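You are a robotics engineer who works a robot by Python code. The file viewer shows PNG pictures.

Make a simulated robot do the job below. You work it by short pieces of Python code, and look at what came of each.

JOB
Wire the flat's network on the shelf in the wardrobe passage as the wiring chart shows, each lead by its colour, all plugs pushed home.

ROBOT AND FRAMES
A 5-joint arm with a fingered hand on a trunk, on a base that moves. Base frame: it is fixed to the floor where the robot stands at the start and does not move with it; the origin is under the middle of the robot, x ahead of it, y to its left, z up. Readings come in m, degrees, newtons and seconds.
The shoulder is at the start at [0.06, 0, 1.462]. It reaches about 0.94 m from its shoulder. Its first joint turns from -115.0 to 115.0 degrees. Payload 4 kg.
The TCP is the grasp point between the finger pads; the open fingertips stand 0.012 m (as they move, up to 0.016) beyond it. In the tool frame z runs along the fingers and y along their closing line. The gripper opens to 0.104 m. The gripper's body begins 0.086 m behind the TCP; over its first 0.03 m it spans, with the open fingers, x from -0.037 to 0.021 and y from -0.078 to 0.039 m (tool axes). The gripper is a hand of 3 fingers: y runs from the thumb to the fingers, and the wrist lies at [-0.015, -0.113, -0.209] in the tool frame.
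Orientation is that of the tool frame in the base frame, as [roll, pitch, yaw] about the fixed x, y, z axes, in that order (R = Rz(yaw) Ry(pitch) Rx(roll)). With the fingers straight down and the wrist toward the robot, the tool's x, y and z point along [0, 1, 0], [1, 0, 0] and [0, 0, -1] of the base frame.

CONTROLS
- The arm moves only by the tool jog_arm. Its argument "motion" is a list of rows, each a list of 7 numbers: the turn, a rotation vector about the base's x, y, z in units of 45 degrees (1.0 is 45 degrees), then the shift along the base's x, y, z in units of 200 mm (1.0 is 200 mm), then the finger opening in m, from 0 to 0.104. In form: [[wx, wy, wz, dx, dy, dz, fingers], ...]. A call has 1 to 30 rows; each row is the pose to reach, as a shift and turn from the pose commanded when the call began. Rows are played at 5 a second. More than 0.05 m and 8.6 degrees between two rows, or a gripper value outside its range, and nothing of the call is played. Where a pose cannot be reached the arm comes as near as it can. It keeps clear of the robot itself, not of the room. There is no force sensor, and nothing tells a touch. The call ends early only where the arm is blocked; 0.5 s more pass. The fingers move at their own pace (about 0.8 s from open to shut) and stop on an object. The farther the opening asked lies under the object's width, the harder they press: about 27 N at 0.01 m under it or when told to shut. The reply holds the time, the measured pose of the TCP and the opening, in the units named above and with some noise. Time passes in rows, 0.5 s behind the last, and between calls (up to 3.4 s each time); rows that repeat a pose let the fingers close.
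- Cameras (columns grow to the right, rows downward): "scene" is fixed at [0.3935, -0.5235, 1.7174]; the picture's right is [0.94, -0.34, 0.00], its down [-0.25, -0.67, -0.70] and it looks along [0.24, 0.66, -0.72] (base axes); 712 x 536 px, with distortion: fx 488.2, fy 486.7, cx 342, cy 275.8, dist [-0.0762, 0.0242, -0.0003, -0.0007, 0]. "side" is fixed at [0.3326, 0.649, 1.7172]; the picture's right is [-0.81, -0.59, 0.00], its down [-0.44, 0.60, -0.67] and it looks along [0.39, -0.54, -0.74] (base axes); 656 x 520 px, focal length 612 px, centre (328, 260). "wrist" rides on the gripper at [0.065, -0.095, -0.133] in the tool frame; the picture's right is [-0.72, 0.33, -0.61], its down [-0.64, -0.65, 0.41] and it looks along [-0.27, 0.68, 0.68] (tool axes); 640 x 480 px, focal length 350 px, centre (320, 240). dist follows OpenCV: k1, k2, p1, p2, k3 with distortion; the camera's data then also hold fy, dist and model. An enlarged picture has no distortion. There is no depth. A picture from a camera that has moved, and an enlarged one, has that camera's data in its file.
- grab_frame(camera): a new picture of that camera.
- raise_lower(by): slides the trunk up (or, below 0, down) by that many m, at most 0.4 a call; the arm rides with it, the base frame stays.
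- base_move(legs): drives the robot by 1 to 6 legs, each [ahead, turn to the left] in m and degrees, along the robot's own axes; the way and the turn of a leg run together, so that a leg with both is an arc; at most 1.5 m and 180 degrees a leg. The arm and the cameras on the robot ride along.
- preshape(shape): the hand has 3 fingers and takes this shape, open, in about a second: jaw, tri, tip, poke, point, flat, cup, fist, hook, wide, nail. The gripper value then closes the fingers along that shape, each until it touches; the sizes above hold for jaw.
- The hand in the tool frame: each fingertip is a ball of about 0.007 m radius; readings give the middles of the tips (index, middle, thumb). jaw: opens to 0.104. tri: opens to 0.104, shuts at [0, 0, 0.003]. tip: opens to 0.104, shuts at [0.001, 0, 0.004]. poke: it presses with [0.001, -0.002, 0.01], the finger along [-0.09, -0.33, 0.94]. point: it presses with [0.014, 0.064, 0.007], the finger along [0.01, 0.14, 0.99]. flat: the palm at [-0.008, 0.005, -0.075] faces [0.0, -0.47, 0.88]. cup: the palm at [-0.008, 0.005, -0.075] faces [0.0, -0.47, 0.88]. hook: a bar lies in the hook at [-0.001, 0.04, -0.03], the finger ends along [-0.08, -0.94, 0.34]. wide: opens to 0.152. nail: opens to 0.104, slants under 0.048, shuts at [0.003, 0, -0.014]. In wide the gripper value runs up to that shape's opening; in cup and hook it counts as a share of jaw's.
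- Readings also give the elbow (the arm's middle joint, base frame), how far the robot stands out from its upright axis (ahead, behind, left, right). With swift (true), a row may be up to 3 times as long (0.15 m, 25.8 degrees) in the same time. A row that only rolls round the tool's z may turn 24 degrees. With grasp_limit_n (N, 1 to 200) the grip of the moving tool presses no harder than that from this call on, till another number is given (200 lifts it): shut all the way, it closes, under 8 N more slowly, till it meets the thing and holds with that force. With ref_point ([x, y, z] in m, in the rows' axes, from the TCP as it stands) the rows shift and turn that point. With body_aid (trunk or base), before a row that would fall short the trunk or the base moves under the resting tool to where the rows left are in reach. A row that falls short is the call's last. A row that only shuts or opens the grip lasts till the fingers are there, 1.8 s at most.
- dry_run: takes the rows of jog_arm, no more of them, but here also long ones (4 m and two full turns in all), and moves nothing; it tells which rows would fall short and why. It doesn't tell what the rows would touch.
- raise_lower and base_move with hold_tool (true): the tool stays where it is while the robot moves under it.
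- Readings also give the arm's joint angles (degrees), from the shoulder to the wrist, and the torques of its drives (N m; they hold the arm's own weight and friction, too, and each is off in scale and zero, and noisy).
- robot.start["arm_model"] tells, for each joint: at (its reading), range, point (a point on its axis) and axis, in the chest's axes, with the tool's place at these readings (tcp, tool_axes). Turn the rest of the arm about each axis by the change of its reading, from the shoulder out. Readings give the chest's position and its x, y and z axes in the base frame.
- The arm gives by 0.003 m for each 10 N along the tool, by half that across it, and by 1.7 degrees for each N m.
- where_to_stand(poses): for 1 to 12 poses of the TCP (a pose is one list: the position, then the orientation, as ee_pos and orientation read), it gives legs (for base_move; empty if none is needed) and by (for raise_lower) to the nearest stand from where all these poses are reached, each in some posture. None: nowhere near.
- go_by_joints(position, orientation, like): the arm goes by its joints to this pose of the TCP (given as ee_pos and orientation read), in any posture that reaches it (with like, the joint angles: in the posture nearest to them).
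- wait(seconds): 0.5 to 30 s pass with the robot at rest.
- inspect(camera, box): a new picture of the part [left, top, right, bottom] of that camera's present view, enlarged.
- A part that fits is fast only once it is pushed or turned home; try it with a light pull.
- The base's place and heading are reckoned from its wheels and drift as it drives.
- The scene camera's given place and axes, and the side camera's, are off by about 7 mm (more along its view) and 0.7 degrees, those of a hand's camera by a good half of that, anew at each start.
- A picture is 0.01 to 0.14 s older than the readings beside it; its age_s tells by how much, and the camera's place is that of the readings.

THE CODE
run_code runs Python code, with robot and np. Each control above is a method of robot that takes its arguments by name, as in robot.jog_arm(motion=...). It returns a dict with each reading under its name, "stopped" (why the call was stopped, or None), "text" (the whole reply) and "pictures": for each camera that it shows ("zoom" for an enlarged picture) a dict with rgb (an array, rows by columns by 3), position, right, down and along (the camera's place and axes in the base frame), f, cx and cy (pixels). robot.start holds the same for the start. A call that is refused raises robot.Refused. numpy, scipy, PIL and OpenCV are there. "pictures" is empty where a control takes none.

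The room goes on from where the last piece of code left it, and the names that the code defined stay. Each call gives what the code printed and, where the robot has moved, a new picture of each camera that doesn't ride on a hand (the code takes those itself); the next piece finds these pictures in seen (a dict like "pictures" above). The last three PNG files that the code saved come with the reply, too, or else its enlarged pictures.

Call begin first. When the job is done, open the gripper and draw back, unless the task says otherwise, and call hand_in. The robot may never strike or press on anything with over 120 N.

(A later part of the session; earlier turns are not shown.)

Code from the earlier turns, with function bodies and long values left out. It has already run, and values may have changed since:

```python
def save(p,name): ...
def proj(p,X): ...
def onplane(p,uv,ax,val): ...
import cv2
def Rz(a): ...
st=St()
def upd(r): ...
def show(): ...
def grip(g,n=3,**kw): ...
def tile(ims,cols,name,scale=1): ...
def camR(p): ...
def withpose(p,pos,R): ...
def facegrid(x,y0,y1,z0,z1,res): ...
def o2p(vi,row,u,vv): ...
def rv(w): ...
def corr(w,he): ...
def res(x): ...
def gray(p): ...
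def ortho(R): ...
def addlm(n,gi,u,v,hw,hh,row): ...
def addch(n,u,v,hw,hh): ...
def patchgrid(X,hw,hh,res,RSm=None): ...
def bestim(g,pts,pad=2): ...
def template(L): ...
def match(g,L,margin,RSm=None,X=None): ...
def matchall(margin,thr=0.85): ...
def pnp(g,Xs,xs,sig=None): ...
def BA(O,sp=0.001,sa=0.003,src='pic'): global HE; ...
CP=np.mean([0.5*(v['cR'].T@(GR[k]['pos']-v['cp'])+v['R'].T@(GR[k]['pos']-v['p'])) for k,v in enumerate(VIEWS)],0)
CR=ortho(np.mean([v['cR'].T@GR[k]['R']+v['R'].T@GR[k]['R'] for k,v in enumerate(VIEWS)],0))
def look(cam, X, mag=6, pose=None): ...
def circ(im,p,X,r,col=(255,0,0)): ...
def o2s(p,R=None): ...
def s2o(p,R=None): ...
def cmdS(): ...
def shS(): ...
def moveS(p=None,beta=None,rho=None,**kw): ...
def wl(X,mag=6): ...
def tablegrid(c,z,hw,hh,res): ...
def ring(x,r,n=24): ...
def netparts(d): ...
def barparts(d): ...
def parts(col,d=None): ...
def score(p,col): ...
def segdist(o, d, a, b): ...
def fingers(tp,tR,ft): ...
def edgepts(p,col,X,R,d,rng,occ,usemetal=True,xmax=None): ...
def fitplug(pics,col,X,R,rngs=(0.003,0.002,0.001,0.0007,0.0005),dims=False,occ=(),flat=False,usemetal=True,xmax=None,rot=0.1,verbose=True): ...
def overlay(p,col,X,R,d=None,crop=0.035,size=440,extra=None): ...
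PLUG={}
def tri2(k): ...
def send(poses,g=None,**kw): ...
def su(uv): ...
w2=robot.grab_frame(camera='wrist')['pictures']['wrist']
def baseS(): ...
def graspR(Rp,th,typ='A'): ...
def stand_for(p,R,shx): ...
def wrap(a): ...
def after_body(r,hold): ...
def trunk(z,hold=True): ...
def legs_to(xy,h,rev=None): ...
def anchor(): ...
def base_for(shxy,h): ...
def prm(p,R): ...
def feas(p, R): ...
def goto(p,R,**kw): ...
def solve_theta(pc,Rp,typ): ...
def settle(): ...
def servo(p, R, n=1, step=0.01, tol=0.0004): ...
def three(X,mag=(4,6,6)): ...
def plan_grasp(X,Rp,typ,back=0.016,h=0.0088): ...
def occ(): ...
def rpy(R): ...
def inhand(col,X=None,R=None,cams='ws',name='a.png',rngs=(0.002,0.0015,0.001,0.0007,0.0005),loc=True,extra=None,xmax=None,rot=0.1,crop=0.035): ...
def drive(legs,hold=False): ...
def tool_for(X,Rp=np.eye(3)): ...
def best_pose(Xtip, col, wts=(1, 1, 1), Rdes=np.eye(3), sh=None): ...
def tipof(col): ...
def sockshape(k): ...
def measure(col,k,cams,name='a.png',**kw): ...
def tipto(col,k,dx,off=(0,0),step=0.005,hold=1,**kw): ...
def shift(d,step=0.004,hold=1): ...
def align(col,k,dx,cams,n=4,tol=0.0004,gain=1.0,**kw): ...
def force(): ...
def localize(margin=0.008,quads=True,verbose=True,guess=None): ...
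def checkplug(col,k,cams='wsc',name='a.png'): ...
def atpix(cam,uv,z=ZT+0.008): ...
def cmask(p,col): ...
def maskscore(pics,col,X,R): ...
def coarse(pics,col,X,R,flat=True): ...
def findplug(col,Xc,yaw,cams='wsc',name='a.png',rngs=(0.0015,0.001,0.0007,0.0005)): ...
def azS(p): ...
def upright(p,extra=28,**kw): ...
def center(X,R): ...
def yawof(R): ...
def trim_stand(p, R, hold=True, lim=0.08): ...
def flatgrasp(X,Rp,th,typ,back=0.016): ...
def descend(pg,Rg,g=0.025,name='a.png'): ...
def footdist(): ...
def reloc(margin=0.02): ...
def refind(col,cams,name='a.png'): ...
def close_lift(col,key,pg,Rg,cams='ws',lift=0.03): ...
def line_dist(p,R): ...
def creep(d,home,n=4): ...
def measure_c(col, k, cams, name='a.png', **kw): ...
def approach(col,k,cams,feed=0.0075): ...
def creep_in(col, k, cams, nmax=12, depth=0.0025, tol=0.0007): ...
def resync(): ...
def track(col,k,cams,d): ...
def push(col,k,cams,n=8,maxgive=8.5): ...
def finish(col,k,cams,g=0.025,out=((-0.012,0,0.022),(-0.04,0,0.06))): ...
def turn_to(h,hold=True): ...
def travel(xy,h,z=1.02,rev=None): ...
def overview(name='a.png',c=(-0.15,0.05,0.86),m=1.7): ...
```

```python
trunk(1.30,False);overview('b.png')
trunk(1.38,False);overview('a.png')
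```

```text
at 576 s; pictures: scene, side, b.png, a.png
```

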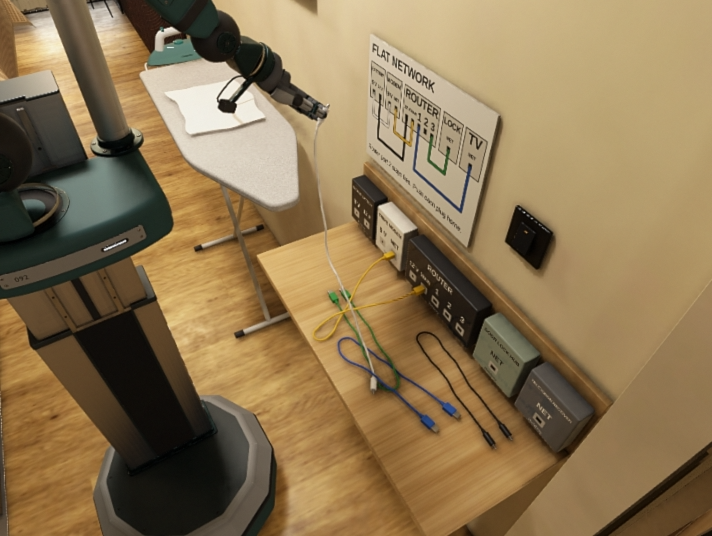

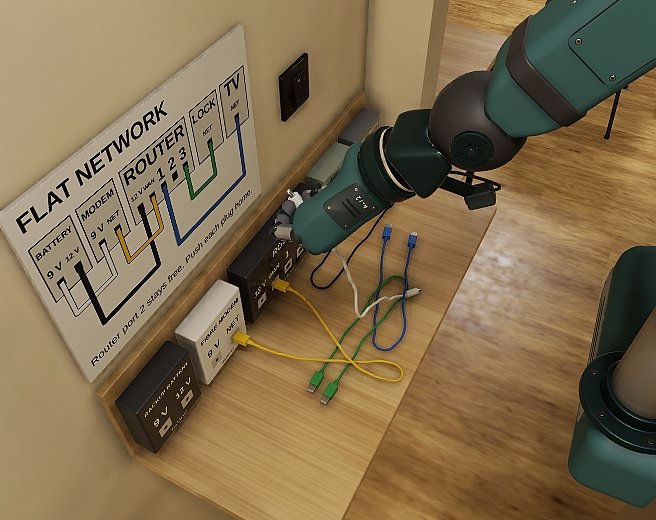

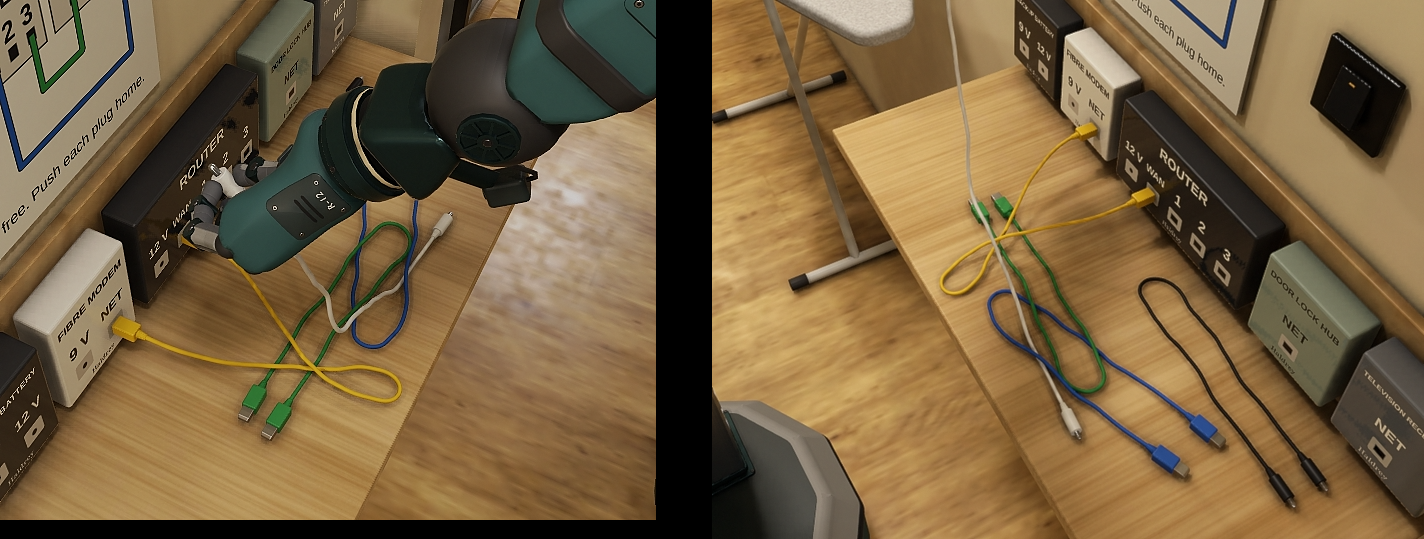

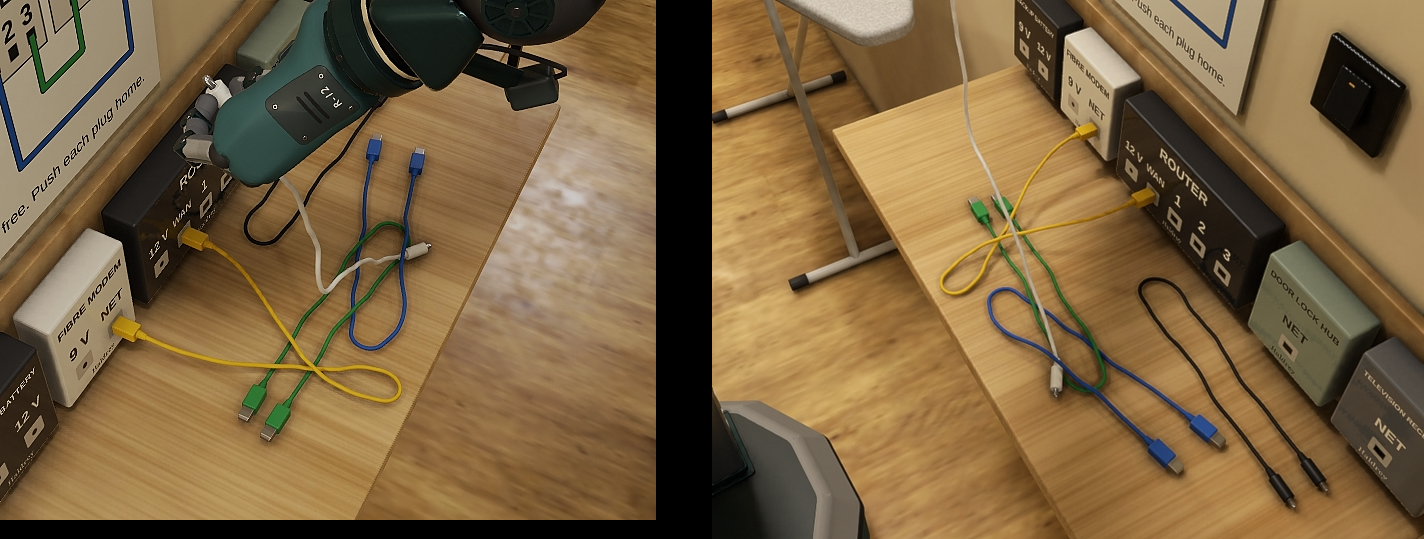

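```python
p0=cmdS()[0];moveS([p0[0]+0.01,0.15,p0[2]+0.06],step=0.012);trunk(1.44,False);upd(robot.wait(seconds=1));overview('a.png');print(cmdS()[0],st.w)
```

```text
[-0.1582  0.1492  1.3878] 0.0072
at 583 s; pictures: scene, side, a.png
```

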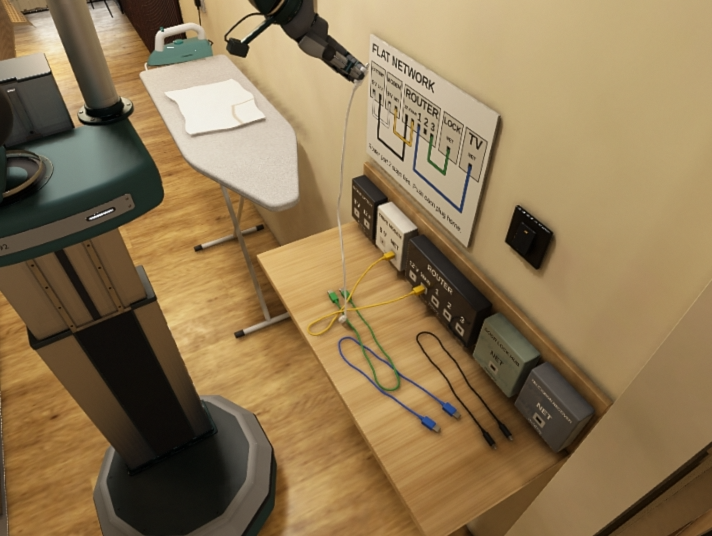

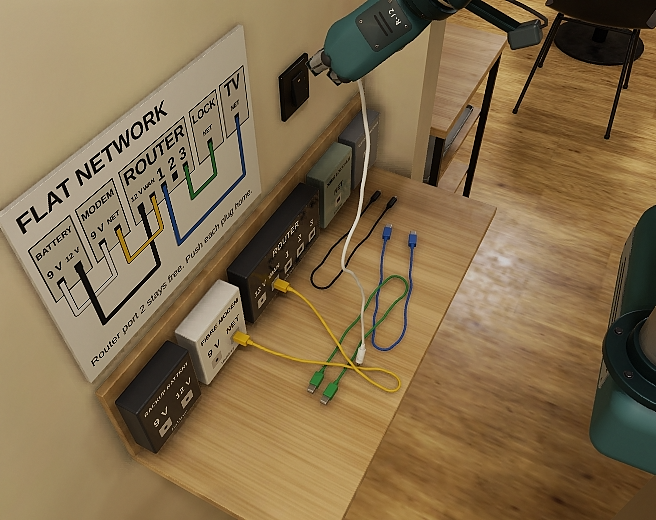

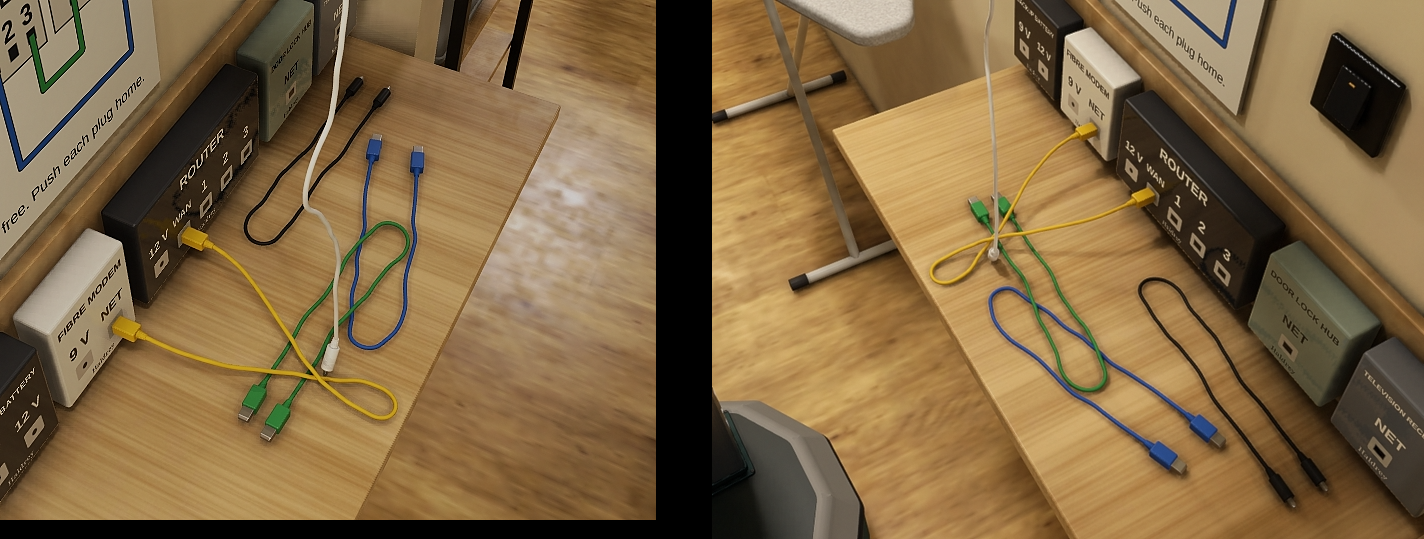

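```python
p0=cmdS()[0];moveS([-0.15,0.15,1.47],step=0.012)
drive([[-0.18,0]]);resync()
moveS([-0.14,0.27,1.47],step=0.012);drive([[-0.1,0]]);resync()
moveS([-0.14,0.27,1.47],step=0.012);drive([[-0.1,0]]);resync()
moveS([-0.07,0.31,1.45],step=0.01);upd(robot.wait(seconds=4));reloc()
overview('a.png',(-0.15,0.3,0.9),1.6)
```

```text
base [ -0.7029   0.4551 -86.741 ] sh [-0.6995  0.3952  1.4344]
base [ -0.7116   0.5593 -86.8074] sh [-0.7083  0.4994  1.4329]
base [ -0.7186   0.6581 -86.8088] sh [-0.7153  0.5982  1.4336]
coarse 26 0 shift mm [1.5 0.4 5.9] yaw -0.04
loc n=29 med=0.03px tcp [-0.0679  0.3103  1.4562] true-cmd mm [ 0.61 -0.17  0.22] deg [0.02 0.11 0.03]
anchored: base [ -0.7157   0.6573 -86.8279] sh [-0.7124  0.5974  1.4376]
at 604 s; pictures: scene, side, a.png
```

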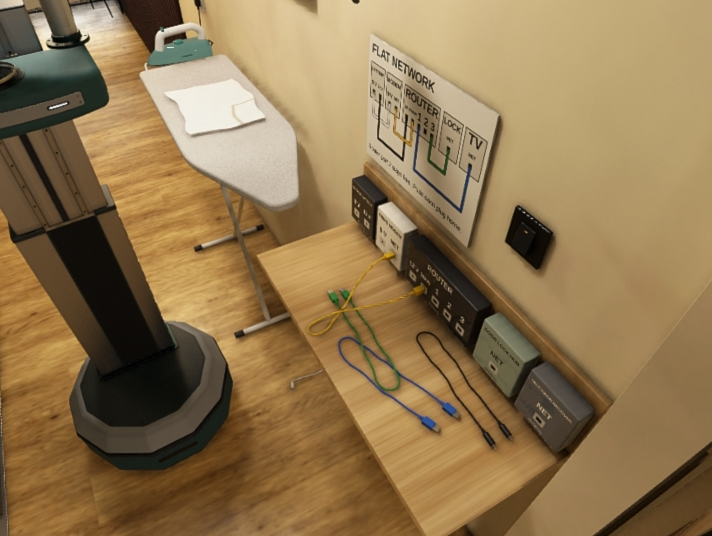

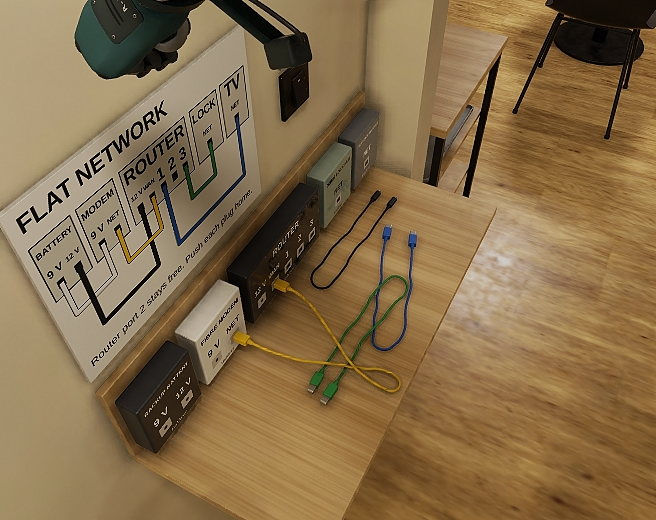

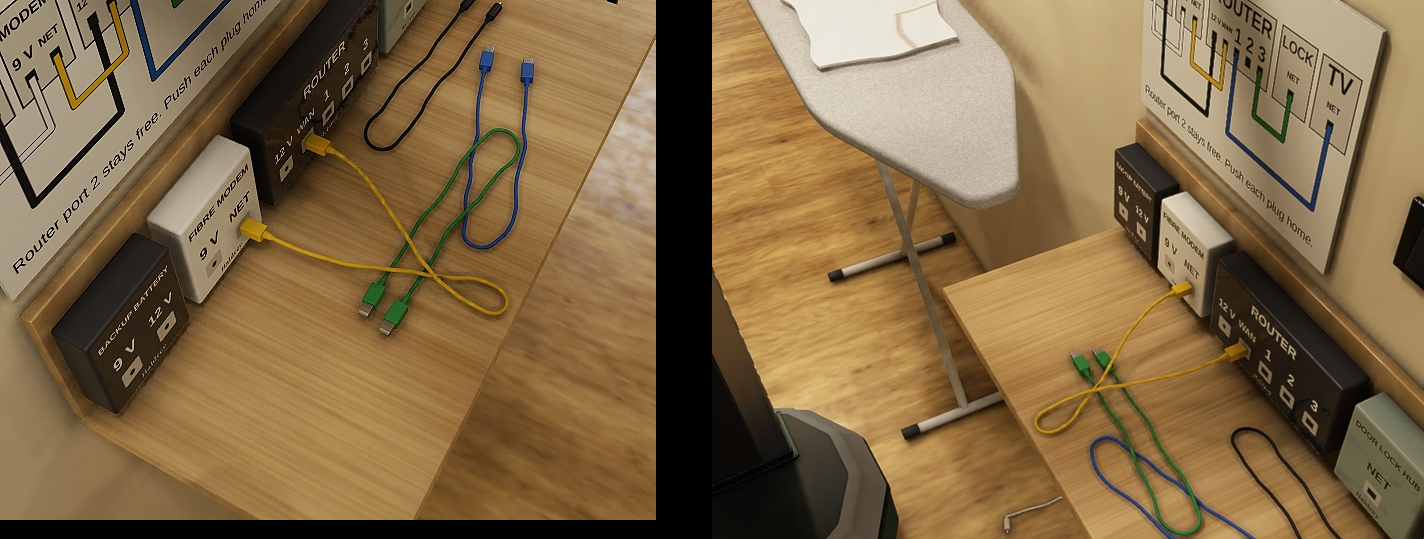

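```python
print(st.w,st.r['fingertips'])
Xf=atpix('scene',(293,384),0.006);print(Xf,atpix('scene',(322,371),0.003))
save(look('scene',Xf+[0.05,0,0],5),'a.png')
upd(robot.preshape(shape='tip'));st.g=0.104;grip(0.03,4)
moveS([-0.25,0.3,1.35],45,-40);moveS([-0.3,0.25,1.25],55,30)
trunk(1.2,False)
w=robot.grab_frame(camera='wrist')['pictures']['wrist'];save(w,'b.png')
```

```text
0.0 [[0.0094, 0.0027, 0.0037], [-0.0087, 0.0024, 0.0031], [-0.0006, -0.0039, 0.0014]]
[-0.2226  0.5072  0.006 ] [-0.0919  0.5088  0.003 ]
at 616 s; pictures: scene, side, a.png, b.png
```

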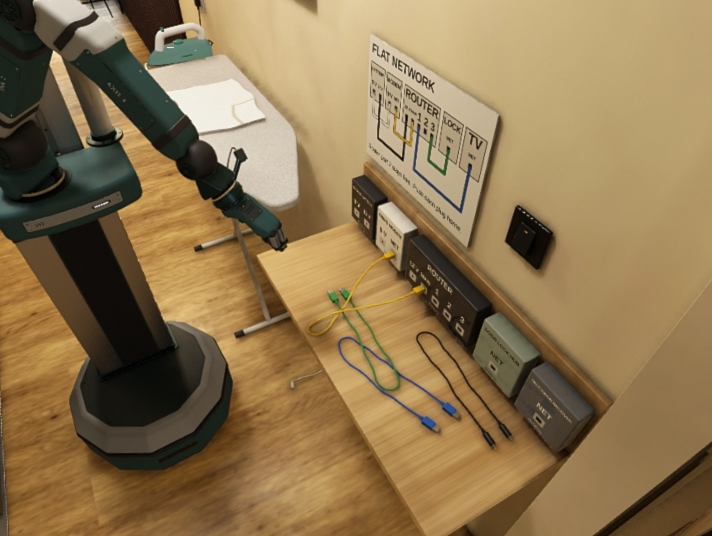

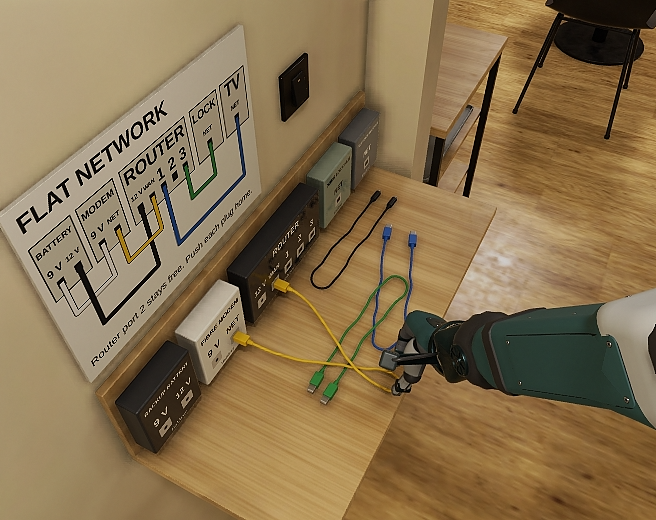

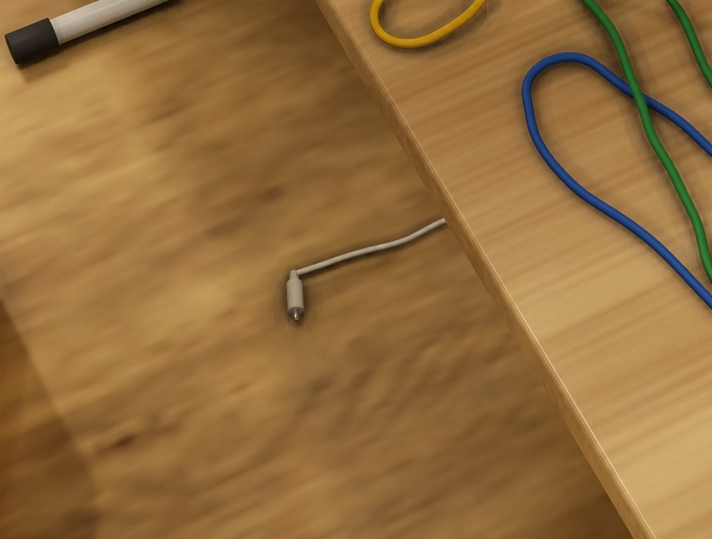

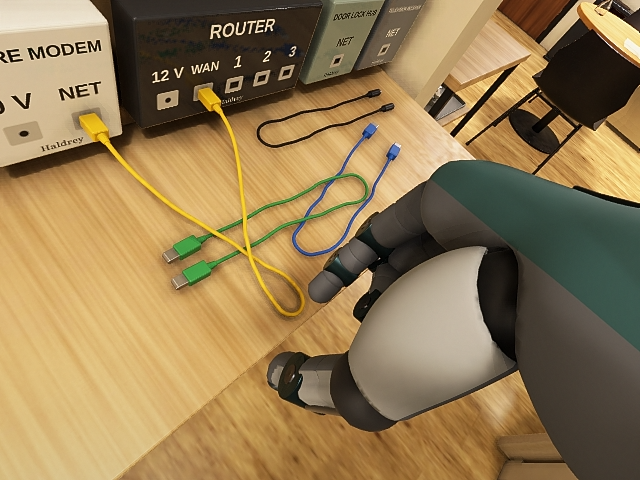

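```python
moveS([-0.3,0.25,1.0],55,0);reloc()
moveS([-0.52,0.12,1.0],55,0)
trunk(0.85,False);trunk(0.62,False);resync()
moveS([-0.42,0.25,0.36],45,20)
def nomloc():
    # no landmarks down here: use the commanded pose
    st.tp,st.tR=cmdS();st.wpose=(st.tp+st.tR@CP,st.tR@CR)
def wfull():return withpose(robot.grab_frame(camera='wrist')['pictures']['wrist'],*st.wpose)
nomloc();w1=wfull()
moveS([-0.36,0.42,0.25],45,15);settle();nomloc();w2=wfull();show()
tile([w1,w2],2,'a.png')
```

```text
coarse 10 0 shift mm [ 2.7  1.7 -0.4] yaw -0.11
loc n=20 med=0.02px tcp [-0.2983  0.2508  1.0006] true-cmd mm [-0.99 -0.92  0.98] deg [0.2  0.01 0.17]
anchored: base [ -0.7152   0.659  -86.7666] sh [-0.7119  0.5991  1.2003]
STOP t: 632.5
ee_pos: [0.3759, 0.4066, 0.2542]
orientation: [173.3, -10.6, 57.2]
width: 0.0295
shape: tip
fingertips: [[0.0004, 0.022, 0.0032], [-0.0089, -0.0042, -0.0472], [0.0004, -0.0227, 0.0029]]
joint angles: [-55.6, 52.5, 0.0, 139.6, 0.0, -56.8, 15.2]
joint torques: [-0.91, -11.81, 0.27, 0.63, 0.0, -0.76, 0.02]
elbow: [0.2691, 0.4233, 0.7958]
out of reach, approached as far as the arm can: row 8 (row 8: the arm would meet the robot's body; short by 0.008 m and 1.0 degrees)
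joints allow a turn about the tool's z of: [0.0, 0.0]
trunk travel left (down, up): [-0.131, 0.859]
robot x, y, heading: [-0.0152, 0.5904, -77.7]
stands out: [0.315, 0.286, 0.377, 0.326]
chest position: [-0.0155, 0.5912, 0.6205]
chest axes: [[0.2151, -0.9766, 0.0], [0.9766, 0.2151, -0.0002], [0.0002, 0.0, 1.0]]
Traceback (most recent call last):
  File "code77", line 10, in <module>
    moveS([-0.36,0.42,0.25],45,15);settle();nomloc();w2=wfull();show()
    ~~~~~^^^^^^^^^^^^^^^^^^^^^^^^^
  File "code17", line 16, in moveS
    def moveS(p=None,beta=None,rho=None,**kw):return move(None if p is None else s2o(p),beta,rho,**kw)
                                                     ~~~~^^^^^^^^^^^^^^^^^^^^^^^^^^^^^^^^^^^^^^^^^^^^^
  File "code6", line 72, in move
    return send(L+[L[-1]]*hold,g,**kw)
  File "code22", line 4, in send
    if not st.ok:raise Exception('move stopped')
                 ^^^^^^^^^^^^^^^^^^^^^^^^^^^^^^^
Exception: move stopped
at 632 s; pictures: scene, side, 1302_zoom.png, 1303_zoom.png, 1304_zoom.png
```

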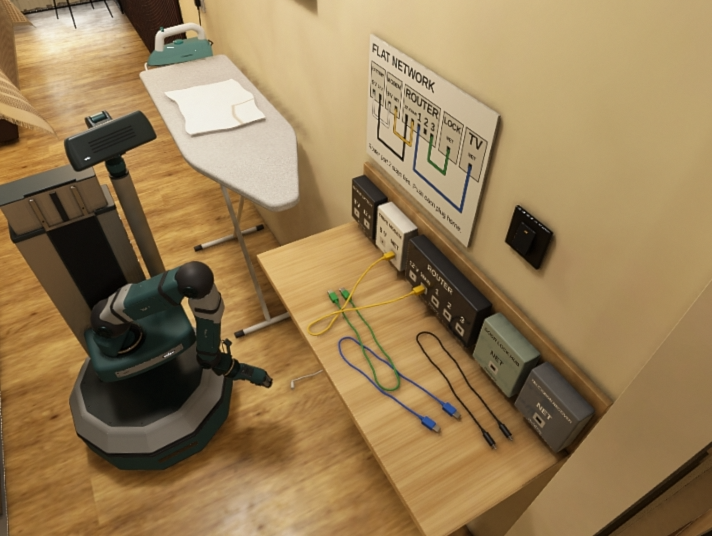

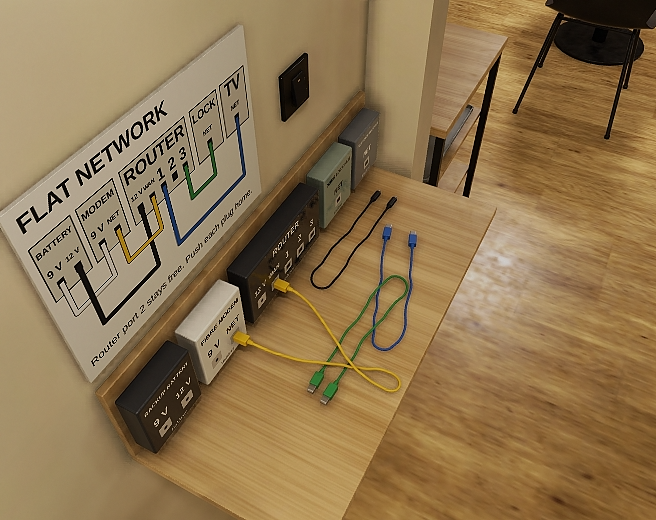

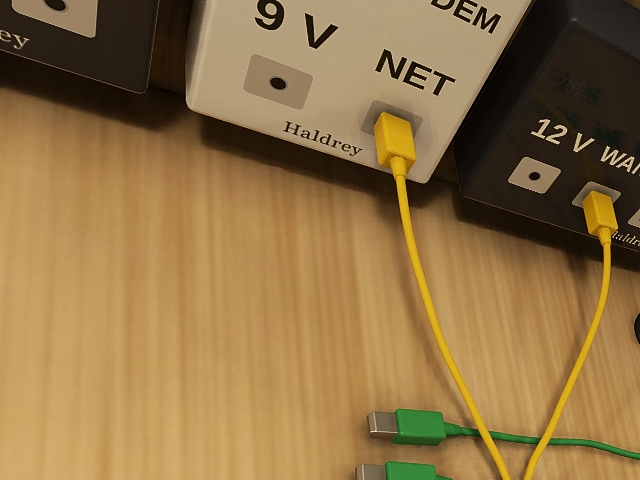

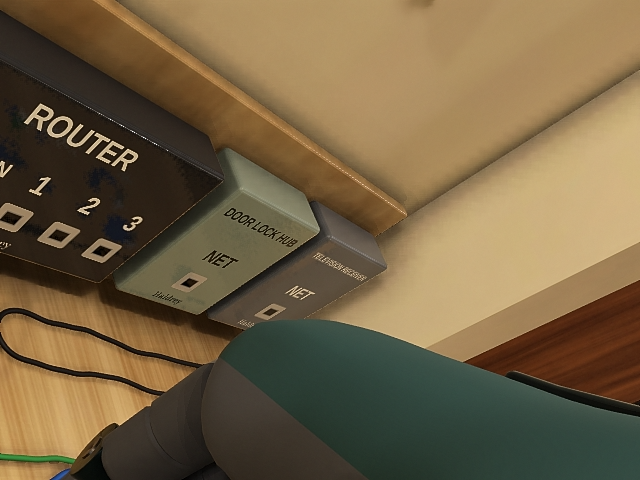

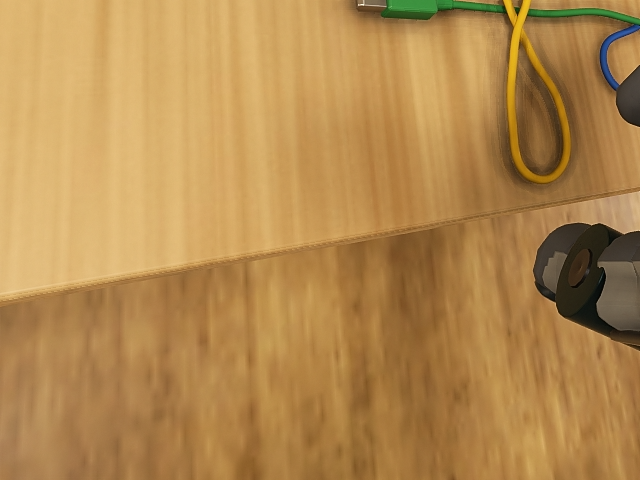

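```python
resync();moveS([-0.27,0.43,0.17],50,15);settle();nomloc();w2=wfull();show();print(o2s(np.array(st.r['elbow'])))
tile([w1,w2,wl(Xf,4),look('scene',Xf)],2,'a.png')
```

```text
t 634.8 p [0.462  0.4406 0.17  ] cmd-p mm [ 0.3176 -1.4657  0.0496] dR [ 0.1   0.03 -0.12] w 0.0295 q [-63.4  65.7 117.3 -43.1  14.9] tau [ -0.25 -13.51  -0.49  -0.83   0.06] base [ -0.0152   0.5904 -77.7   ] sh [-0.0026  0.5326  0.6205]
[-0.413   0.4678  0.7246]
at 635 s; pictures: scene, side, a.png
```

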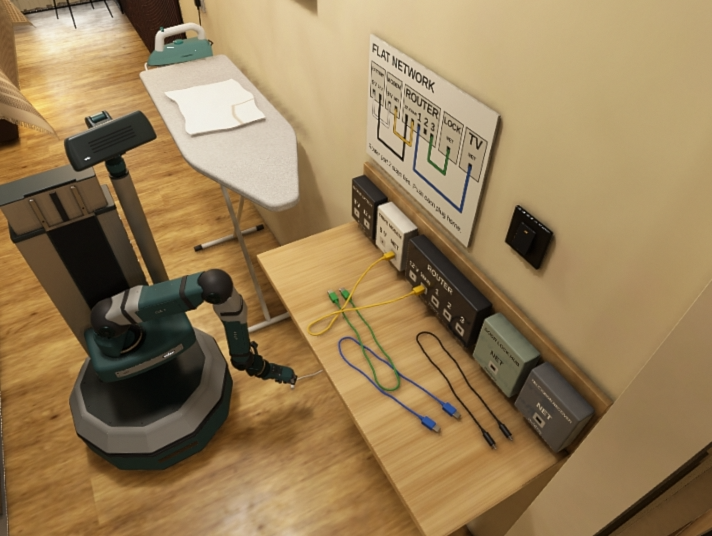

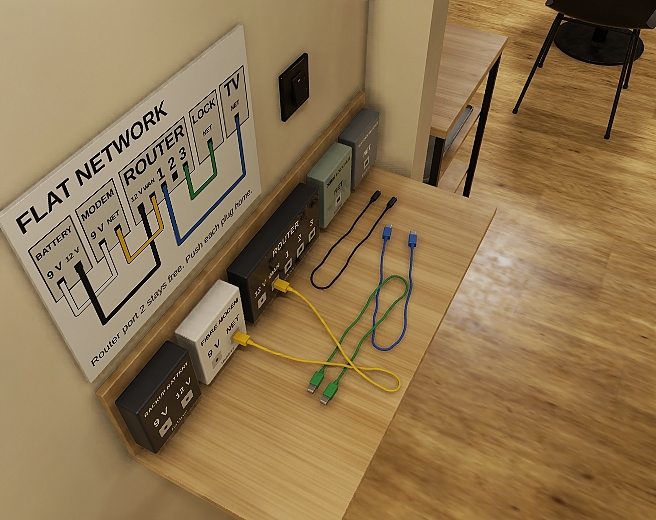

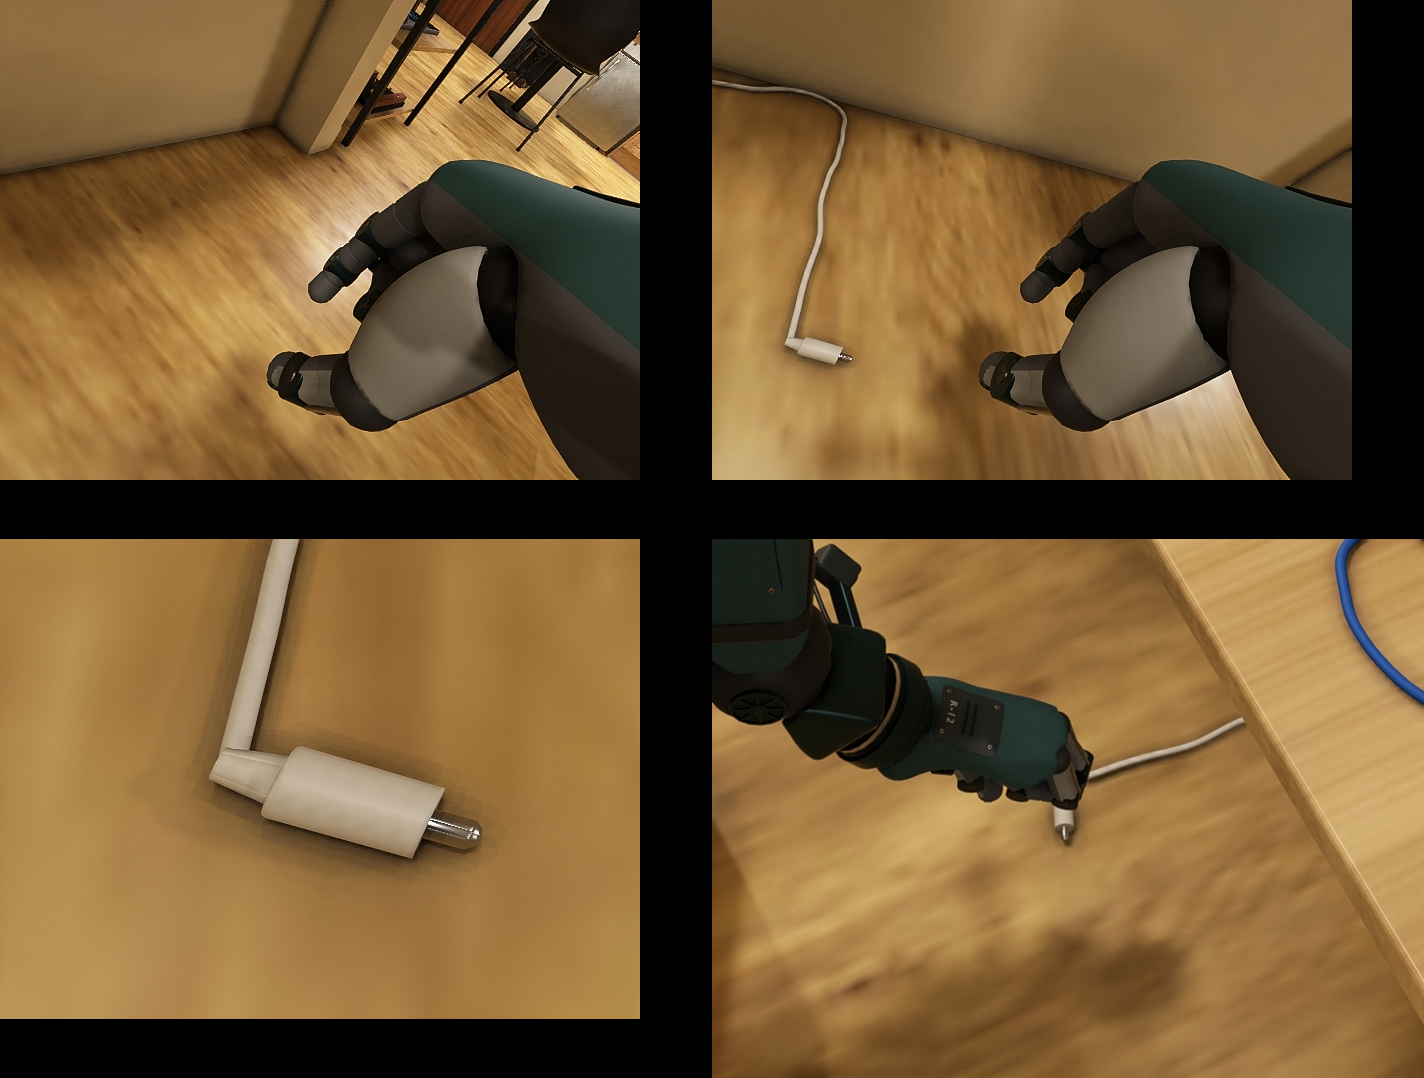

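```python
pw=wl(Xf,4);moveS([-0.27,0.6,0.2],45,10);settle();nomloc();w3=wfull();pw2=wl(Xf,4);pc_=look('scene',Xf)
Xc=onplane(pw,(355,265),2,0.0064);a_=onplane(pw,(478,296),2,0.0064);yw=np.degrees(np.arctan2(*(a_-Xc)[[1,0]]));print(Xc,yw)
X,R,_=fitplug([pw,pc_],'white',Xc+Rz(yw)[:,0]*0.013,Rz(yw),rngs=(0.003,0.002,0.001,0.0007))
PLUG['wf']=(X,R)
tile([w3,overlay(pw,'white',X,R),overlay(pc_,'white',X,R)],3,'a.png',0.8)
print(stand_for(X-R[:,0]*0.013,graspR(Rz(yawof(R)),0,'B'),shS()[0]),shS())
print(solve_theta(X-R[:,0]*0.013,Rz(yawof(R)),'B'))
```

```text
[-0.2278  0.5013  0.0064] -109.80487246538654
white X [-0.2338  0.4899  0.0119] rpy [  -0.1   -0.9 -111.9] n [106, 33, 85, 0] med 0.64
(array([-0.714,  0.681]), np.float64(-21.935708771670708), np.float64(0.403387306302412), array([-0.3398,  0.5303,  0.2209])) [-0.714   0.5966  0.6205]
-6.403885557288055
at 637 s; pictures: scene, side, a.png
```

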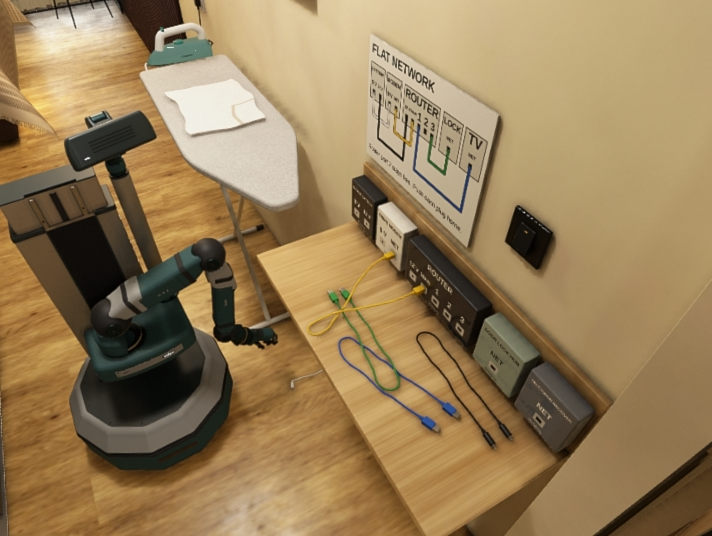

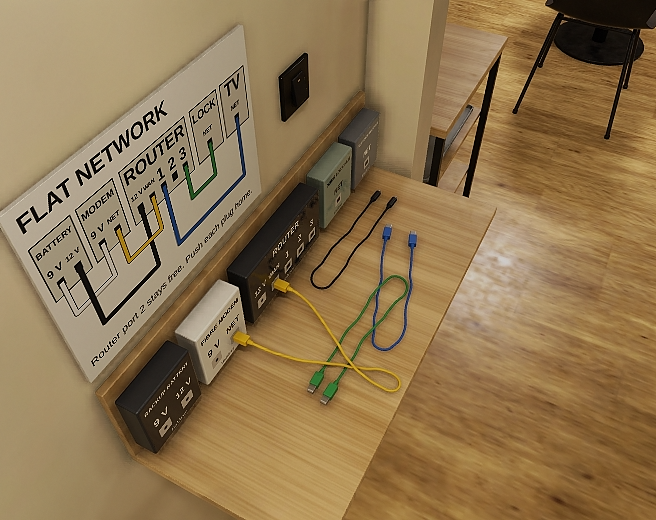

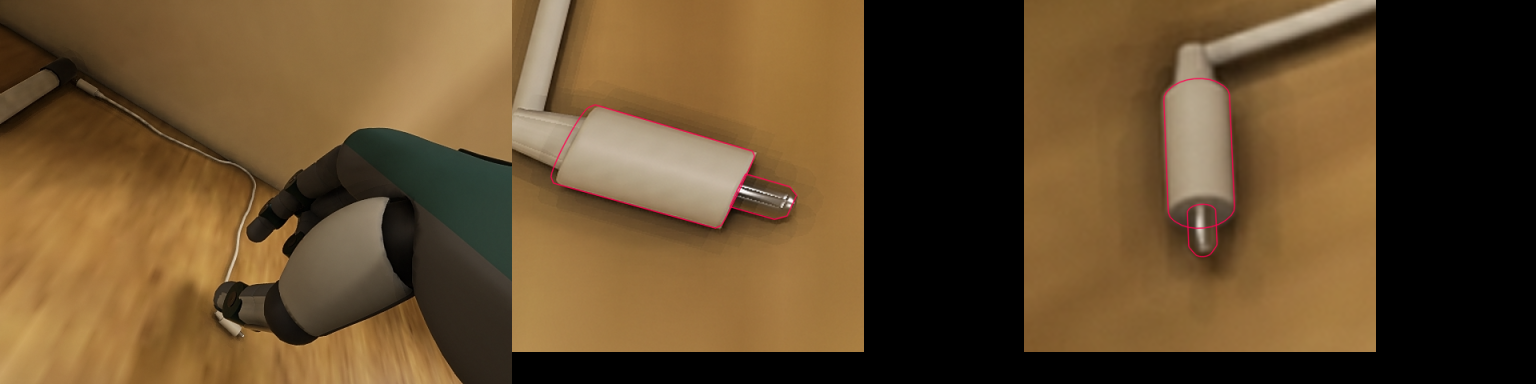

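```python
moveS([-0.25,0.52,0.12],52,5)
upd(robot.preshape(shape='nail'));st.g=0.104;grip(0.024,7);print(st.w,st.r['fingertips'])
ft=np.array(st.r['fingertips']);MN=(ft[0]+ft[2])/2;MN[1]=0;print(MN)
def floorplug(X,R):
    settle();nomloc();p=wl(center(X,R),4);X=X.copy();X[2]=0.0064
    X,R=coarse([p],'white',X,Rz(yawof(R)));X,R,_=fitplug([p],'white',X,R,rngs=(0.001,0.0007),occ=occ(),flat=True)
    return onplane(p,proj(p,X),2,0.0064),Rz(yawof(R)),p
X,R,p=floorplug(*PLUG['wf']);PLUG['wf']=(X,R)
def nailpose(X,R,h,typ):
    pc=X-R[:,0]*0.013;pc[2]=h;th=solve_theta(pc,R,typ);Rg=graspR(R,th,typ);print('theta',round(th,1));return pc-Rg@MN,Rg
pg,Rg=nailpose(X,R,0.04,'B');goto(pg,Rg,step=0.015,hold=1)
X,R,p=floorplug(*PLUG['wf']);print(X);PLUG['wf']=(X,R)
pg,Rg=nailpose(X,R,0.016,'B');goto(pg,Rg,step=0.008,hold=1);settle();nomloc();show()
tile([overlay(p,'white',X,R),wl(center(X,R),3),look('scene',X)],3,'a.png',0.7)
```

```text
0.0229 [[0.0024, 0.0189, -0.0125], [-0.0089, -0.0042, -0.0472], [0.0024, -0.0206, -0.015]]
[ 0.0024  0.     -0.0138]
  coarse score 0.04 [ 6.8 17.7 -7.4]
white X [-0.2287  0.5087  0.0098] rpy [   0.     0.  -133.1] n [21, 6] med 1.59
theta -25.9
  coarse score 0.0 [ 55.2  18.1 -15.2]
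white X [-0.1708  0.5215  0.0085] rpy [   0.   -0. -177.] n [0, 0] med 0.0
[-0.1694  0.5207  0.0064]
Traceback (most recent call last):
  File "code80", line 13, in <module>
    pg,Rg=nailpose(X,R,0.016,'B');goto(pg,Rg,step=0.008,hold=1);settle();nomloc();show()
          ~~~~~~~~^^^^^^^^^^^^^^^
  File "code80", line 10, in nailpose
    pc=X-R[:,0]*0.013;pc[2]=h;th=solve_theta(pc,R,typ);Rg=graspR(R,th,typ);print('theta',round(th,1));return pc-Rg@MN,Rg
                                 ~~~~~~~~~~~^^^^^^^^^^
  File "code25", line 9, in solve_theta
    return brentq(lambda th:prm(pc,graspR(Rp,th,typ))[3],-35,75)
ValueError: f(a) and f(b) must have different signs
at 645 s; pictures: scene, side, 1331_zoom.png, 1334_zoom.png
```

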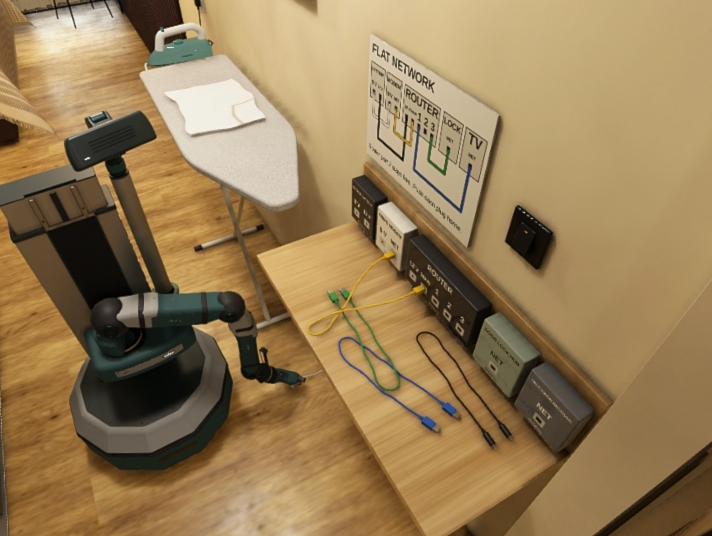

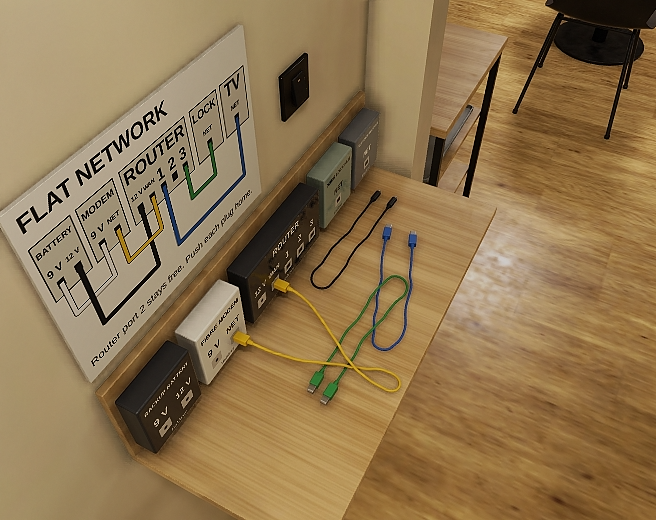

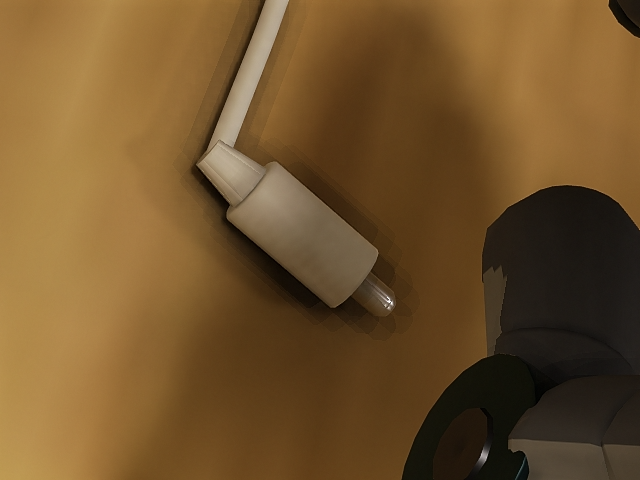

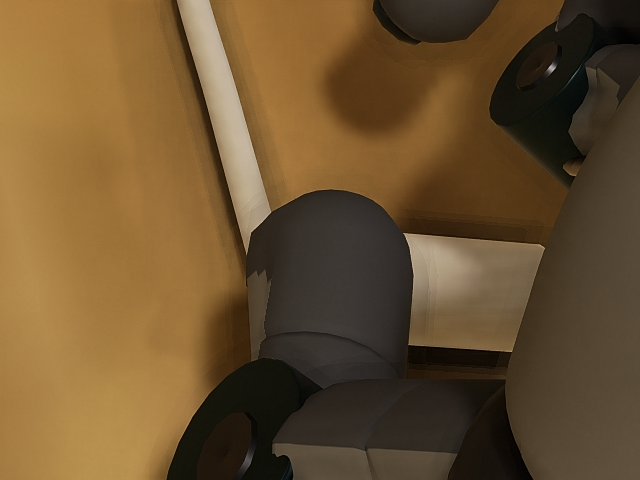

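```python
_cmask=cmask
def cmask(p,col):
    if col=='white' and 'm_white' not in p:
        I=cv2.GaussianBlur(p['rgb'].astype(np.float32),(0,0),0.8);r,g,b=I[...,0],I[...,1],I[...,2]
        p['m_white']=((b>0.54*r)&(b<0.93*r)&(r>75)).astype(np.float32)*2-1
    return _cmask(p,col)
R=Rz(-111);X=np.array([-0.2325,0.4892,0.0064])
pg,Rg=nailpose(X,R,0.075,'B');goto(pg+[-0.01,-0.025,0],Rg,step=0.015,hold=1)
X,R,p=floorplug(X,R);print(X);PLUG['wf']=(X,R)
tile([overlay(p,'white',X,R)],1,'a.png')
```

```text
theta -5.7
  coarse score 0.98 [-1.5  2.1 -0.1]
white X [-0.2361  0.4935  0.0118] rpy [   0.     0.  -111.6] n [103, 23] med 0.28
[-0.2343  0.4915  0.0064]
at 647 s; pictures: scene, side, a.png
```

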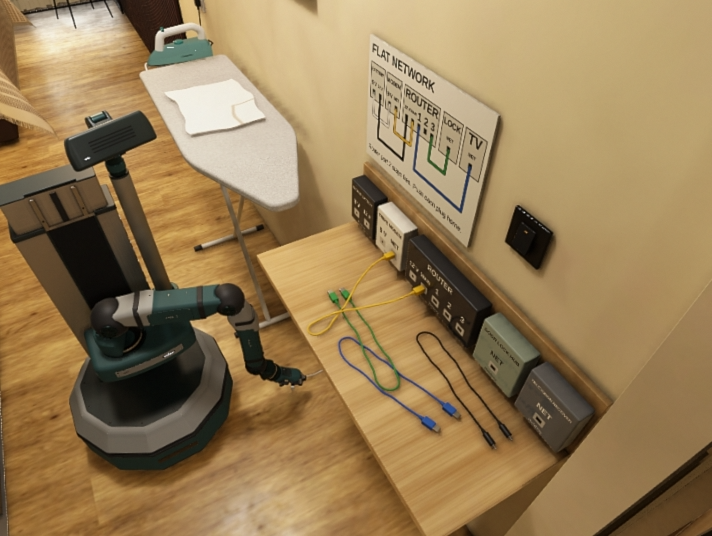

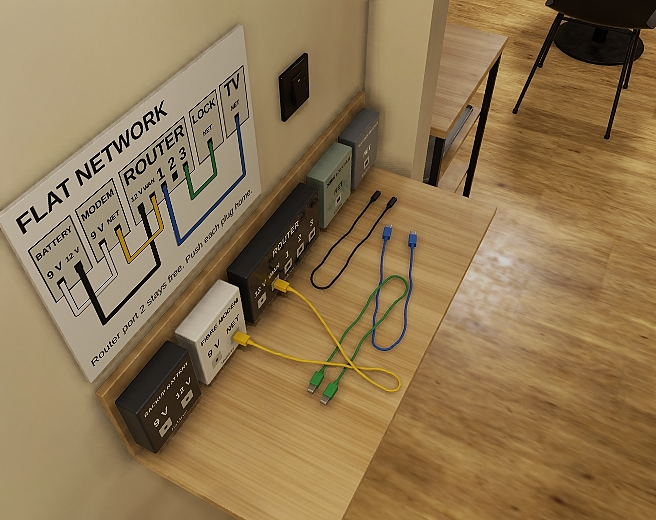

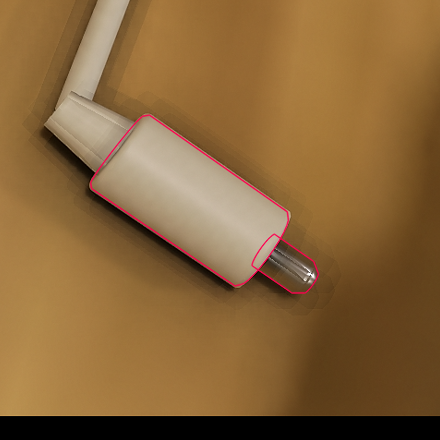

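```python
X=np.array([-0.235,0.4923,0.0064])
def taus(n=3):
    T=[]
    for i in range(n):settle();T.append(st.tau[[1,3,5]])
    return np.mean(T,0)
pg,Rg=nailpose(X,R,0.03,'B');goto(pg,Rg,step=0.012,hold=1)
goto(pg-[0,0,0.008],Rg,step=0.004,hold=1);t0_=taus();print(t0_)
for h in [0.018,0.016,0.014,0.012,0.010,0.008,0.006]:
    goto(pg+[0,0,h-0.03],Rg,step=0.004,hold=1);t=taus(2);print(h,(t-t0_).round(2),(o2s(st.p)[2]-cmdS()[0][2]).round(4))
    if t[0]-t0_[0]>1.3 and t[2]-t0_[2]>0.15:break
nomloc();print(st.r['fingertips'])
tile([wl(center(X,R),3),look('scene',X)],2,'a.png')
```

```text
theta -6.4
[-14.4733  -0.6967  -0.6833]
0.018 [-0.13 -0.01 -0.02] -0.0014
0.016 [-0.01 -0.26  0.02] -0.0005
0.014 [ 0.12 -0.34 -0.03] 0.0005
0.012 [ 0.12 -0.62 -0.04] -0.0007
0.01 [-0.2  -0.18 -0.03] -0.0004
0.008 [ 0.2  -0.08 -0.07] -0.0006
0.006 [ 1.1  -0.57  0.28] 0.0012
[[0.0019, 0.0192, -0.0143], [-0.0089, -0.0042, -0.0472], [0.0024, -0.0206, -0.015]]
at 662 s; pictures: scene, side, a.png
```

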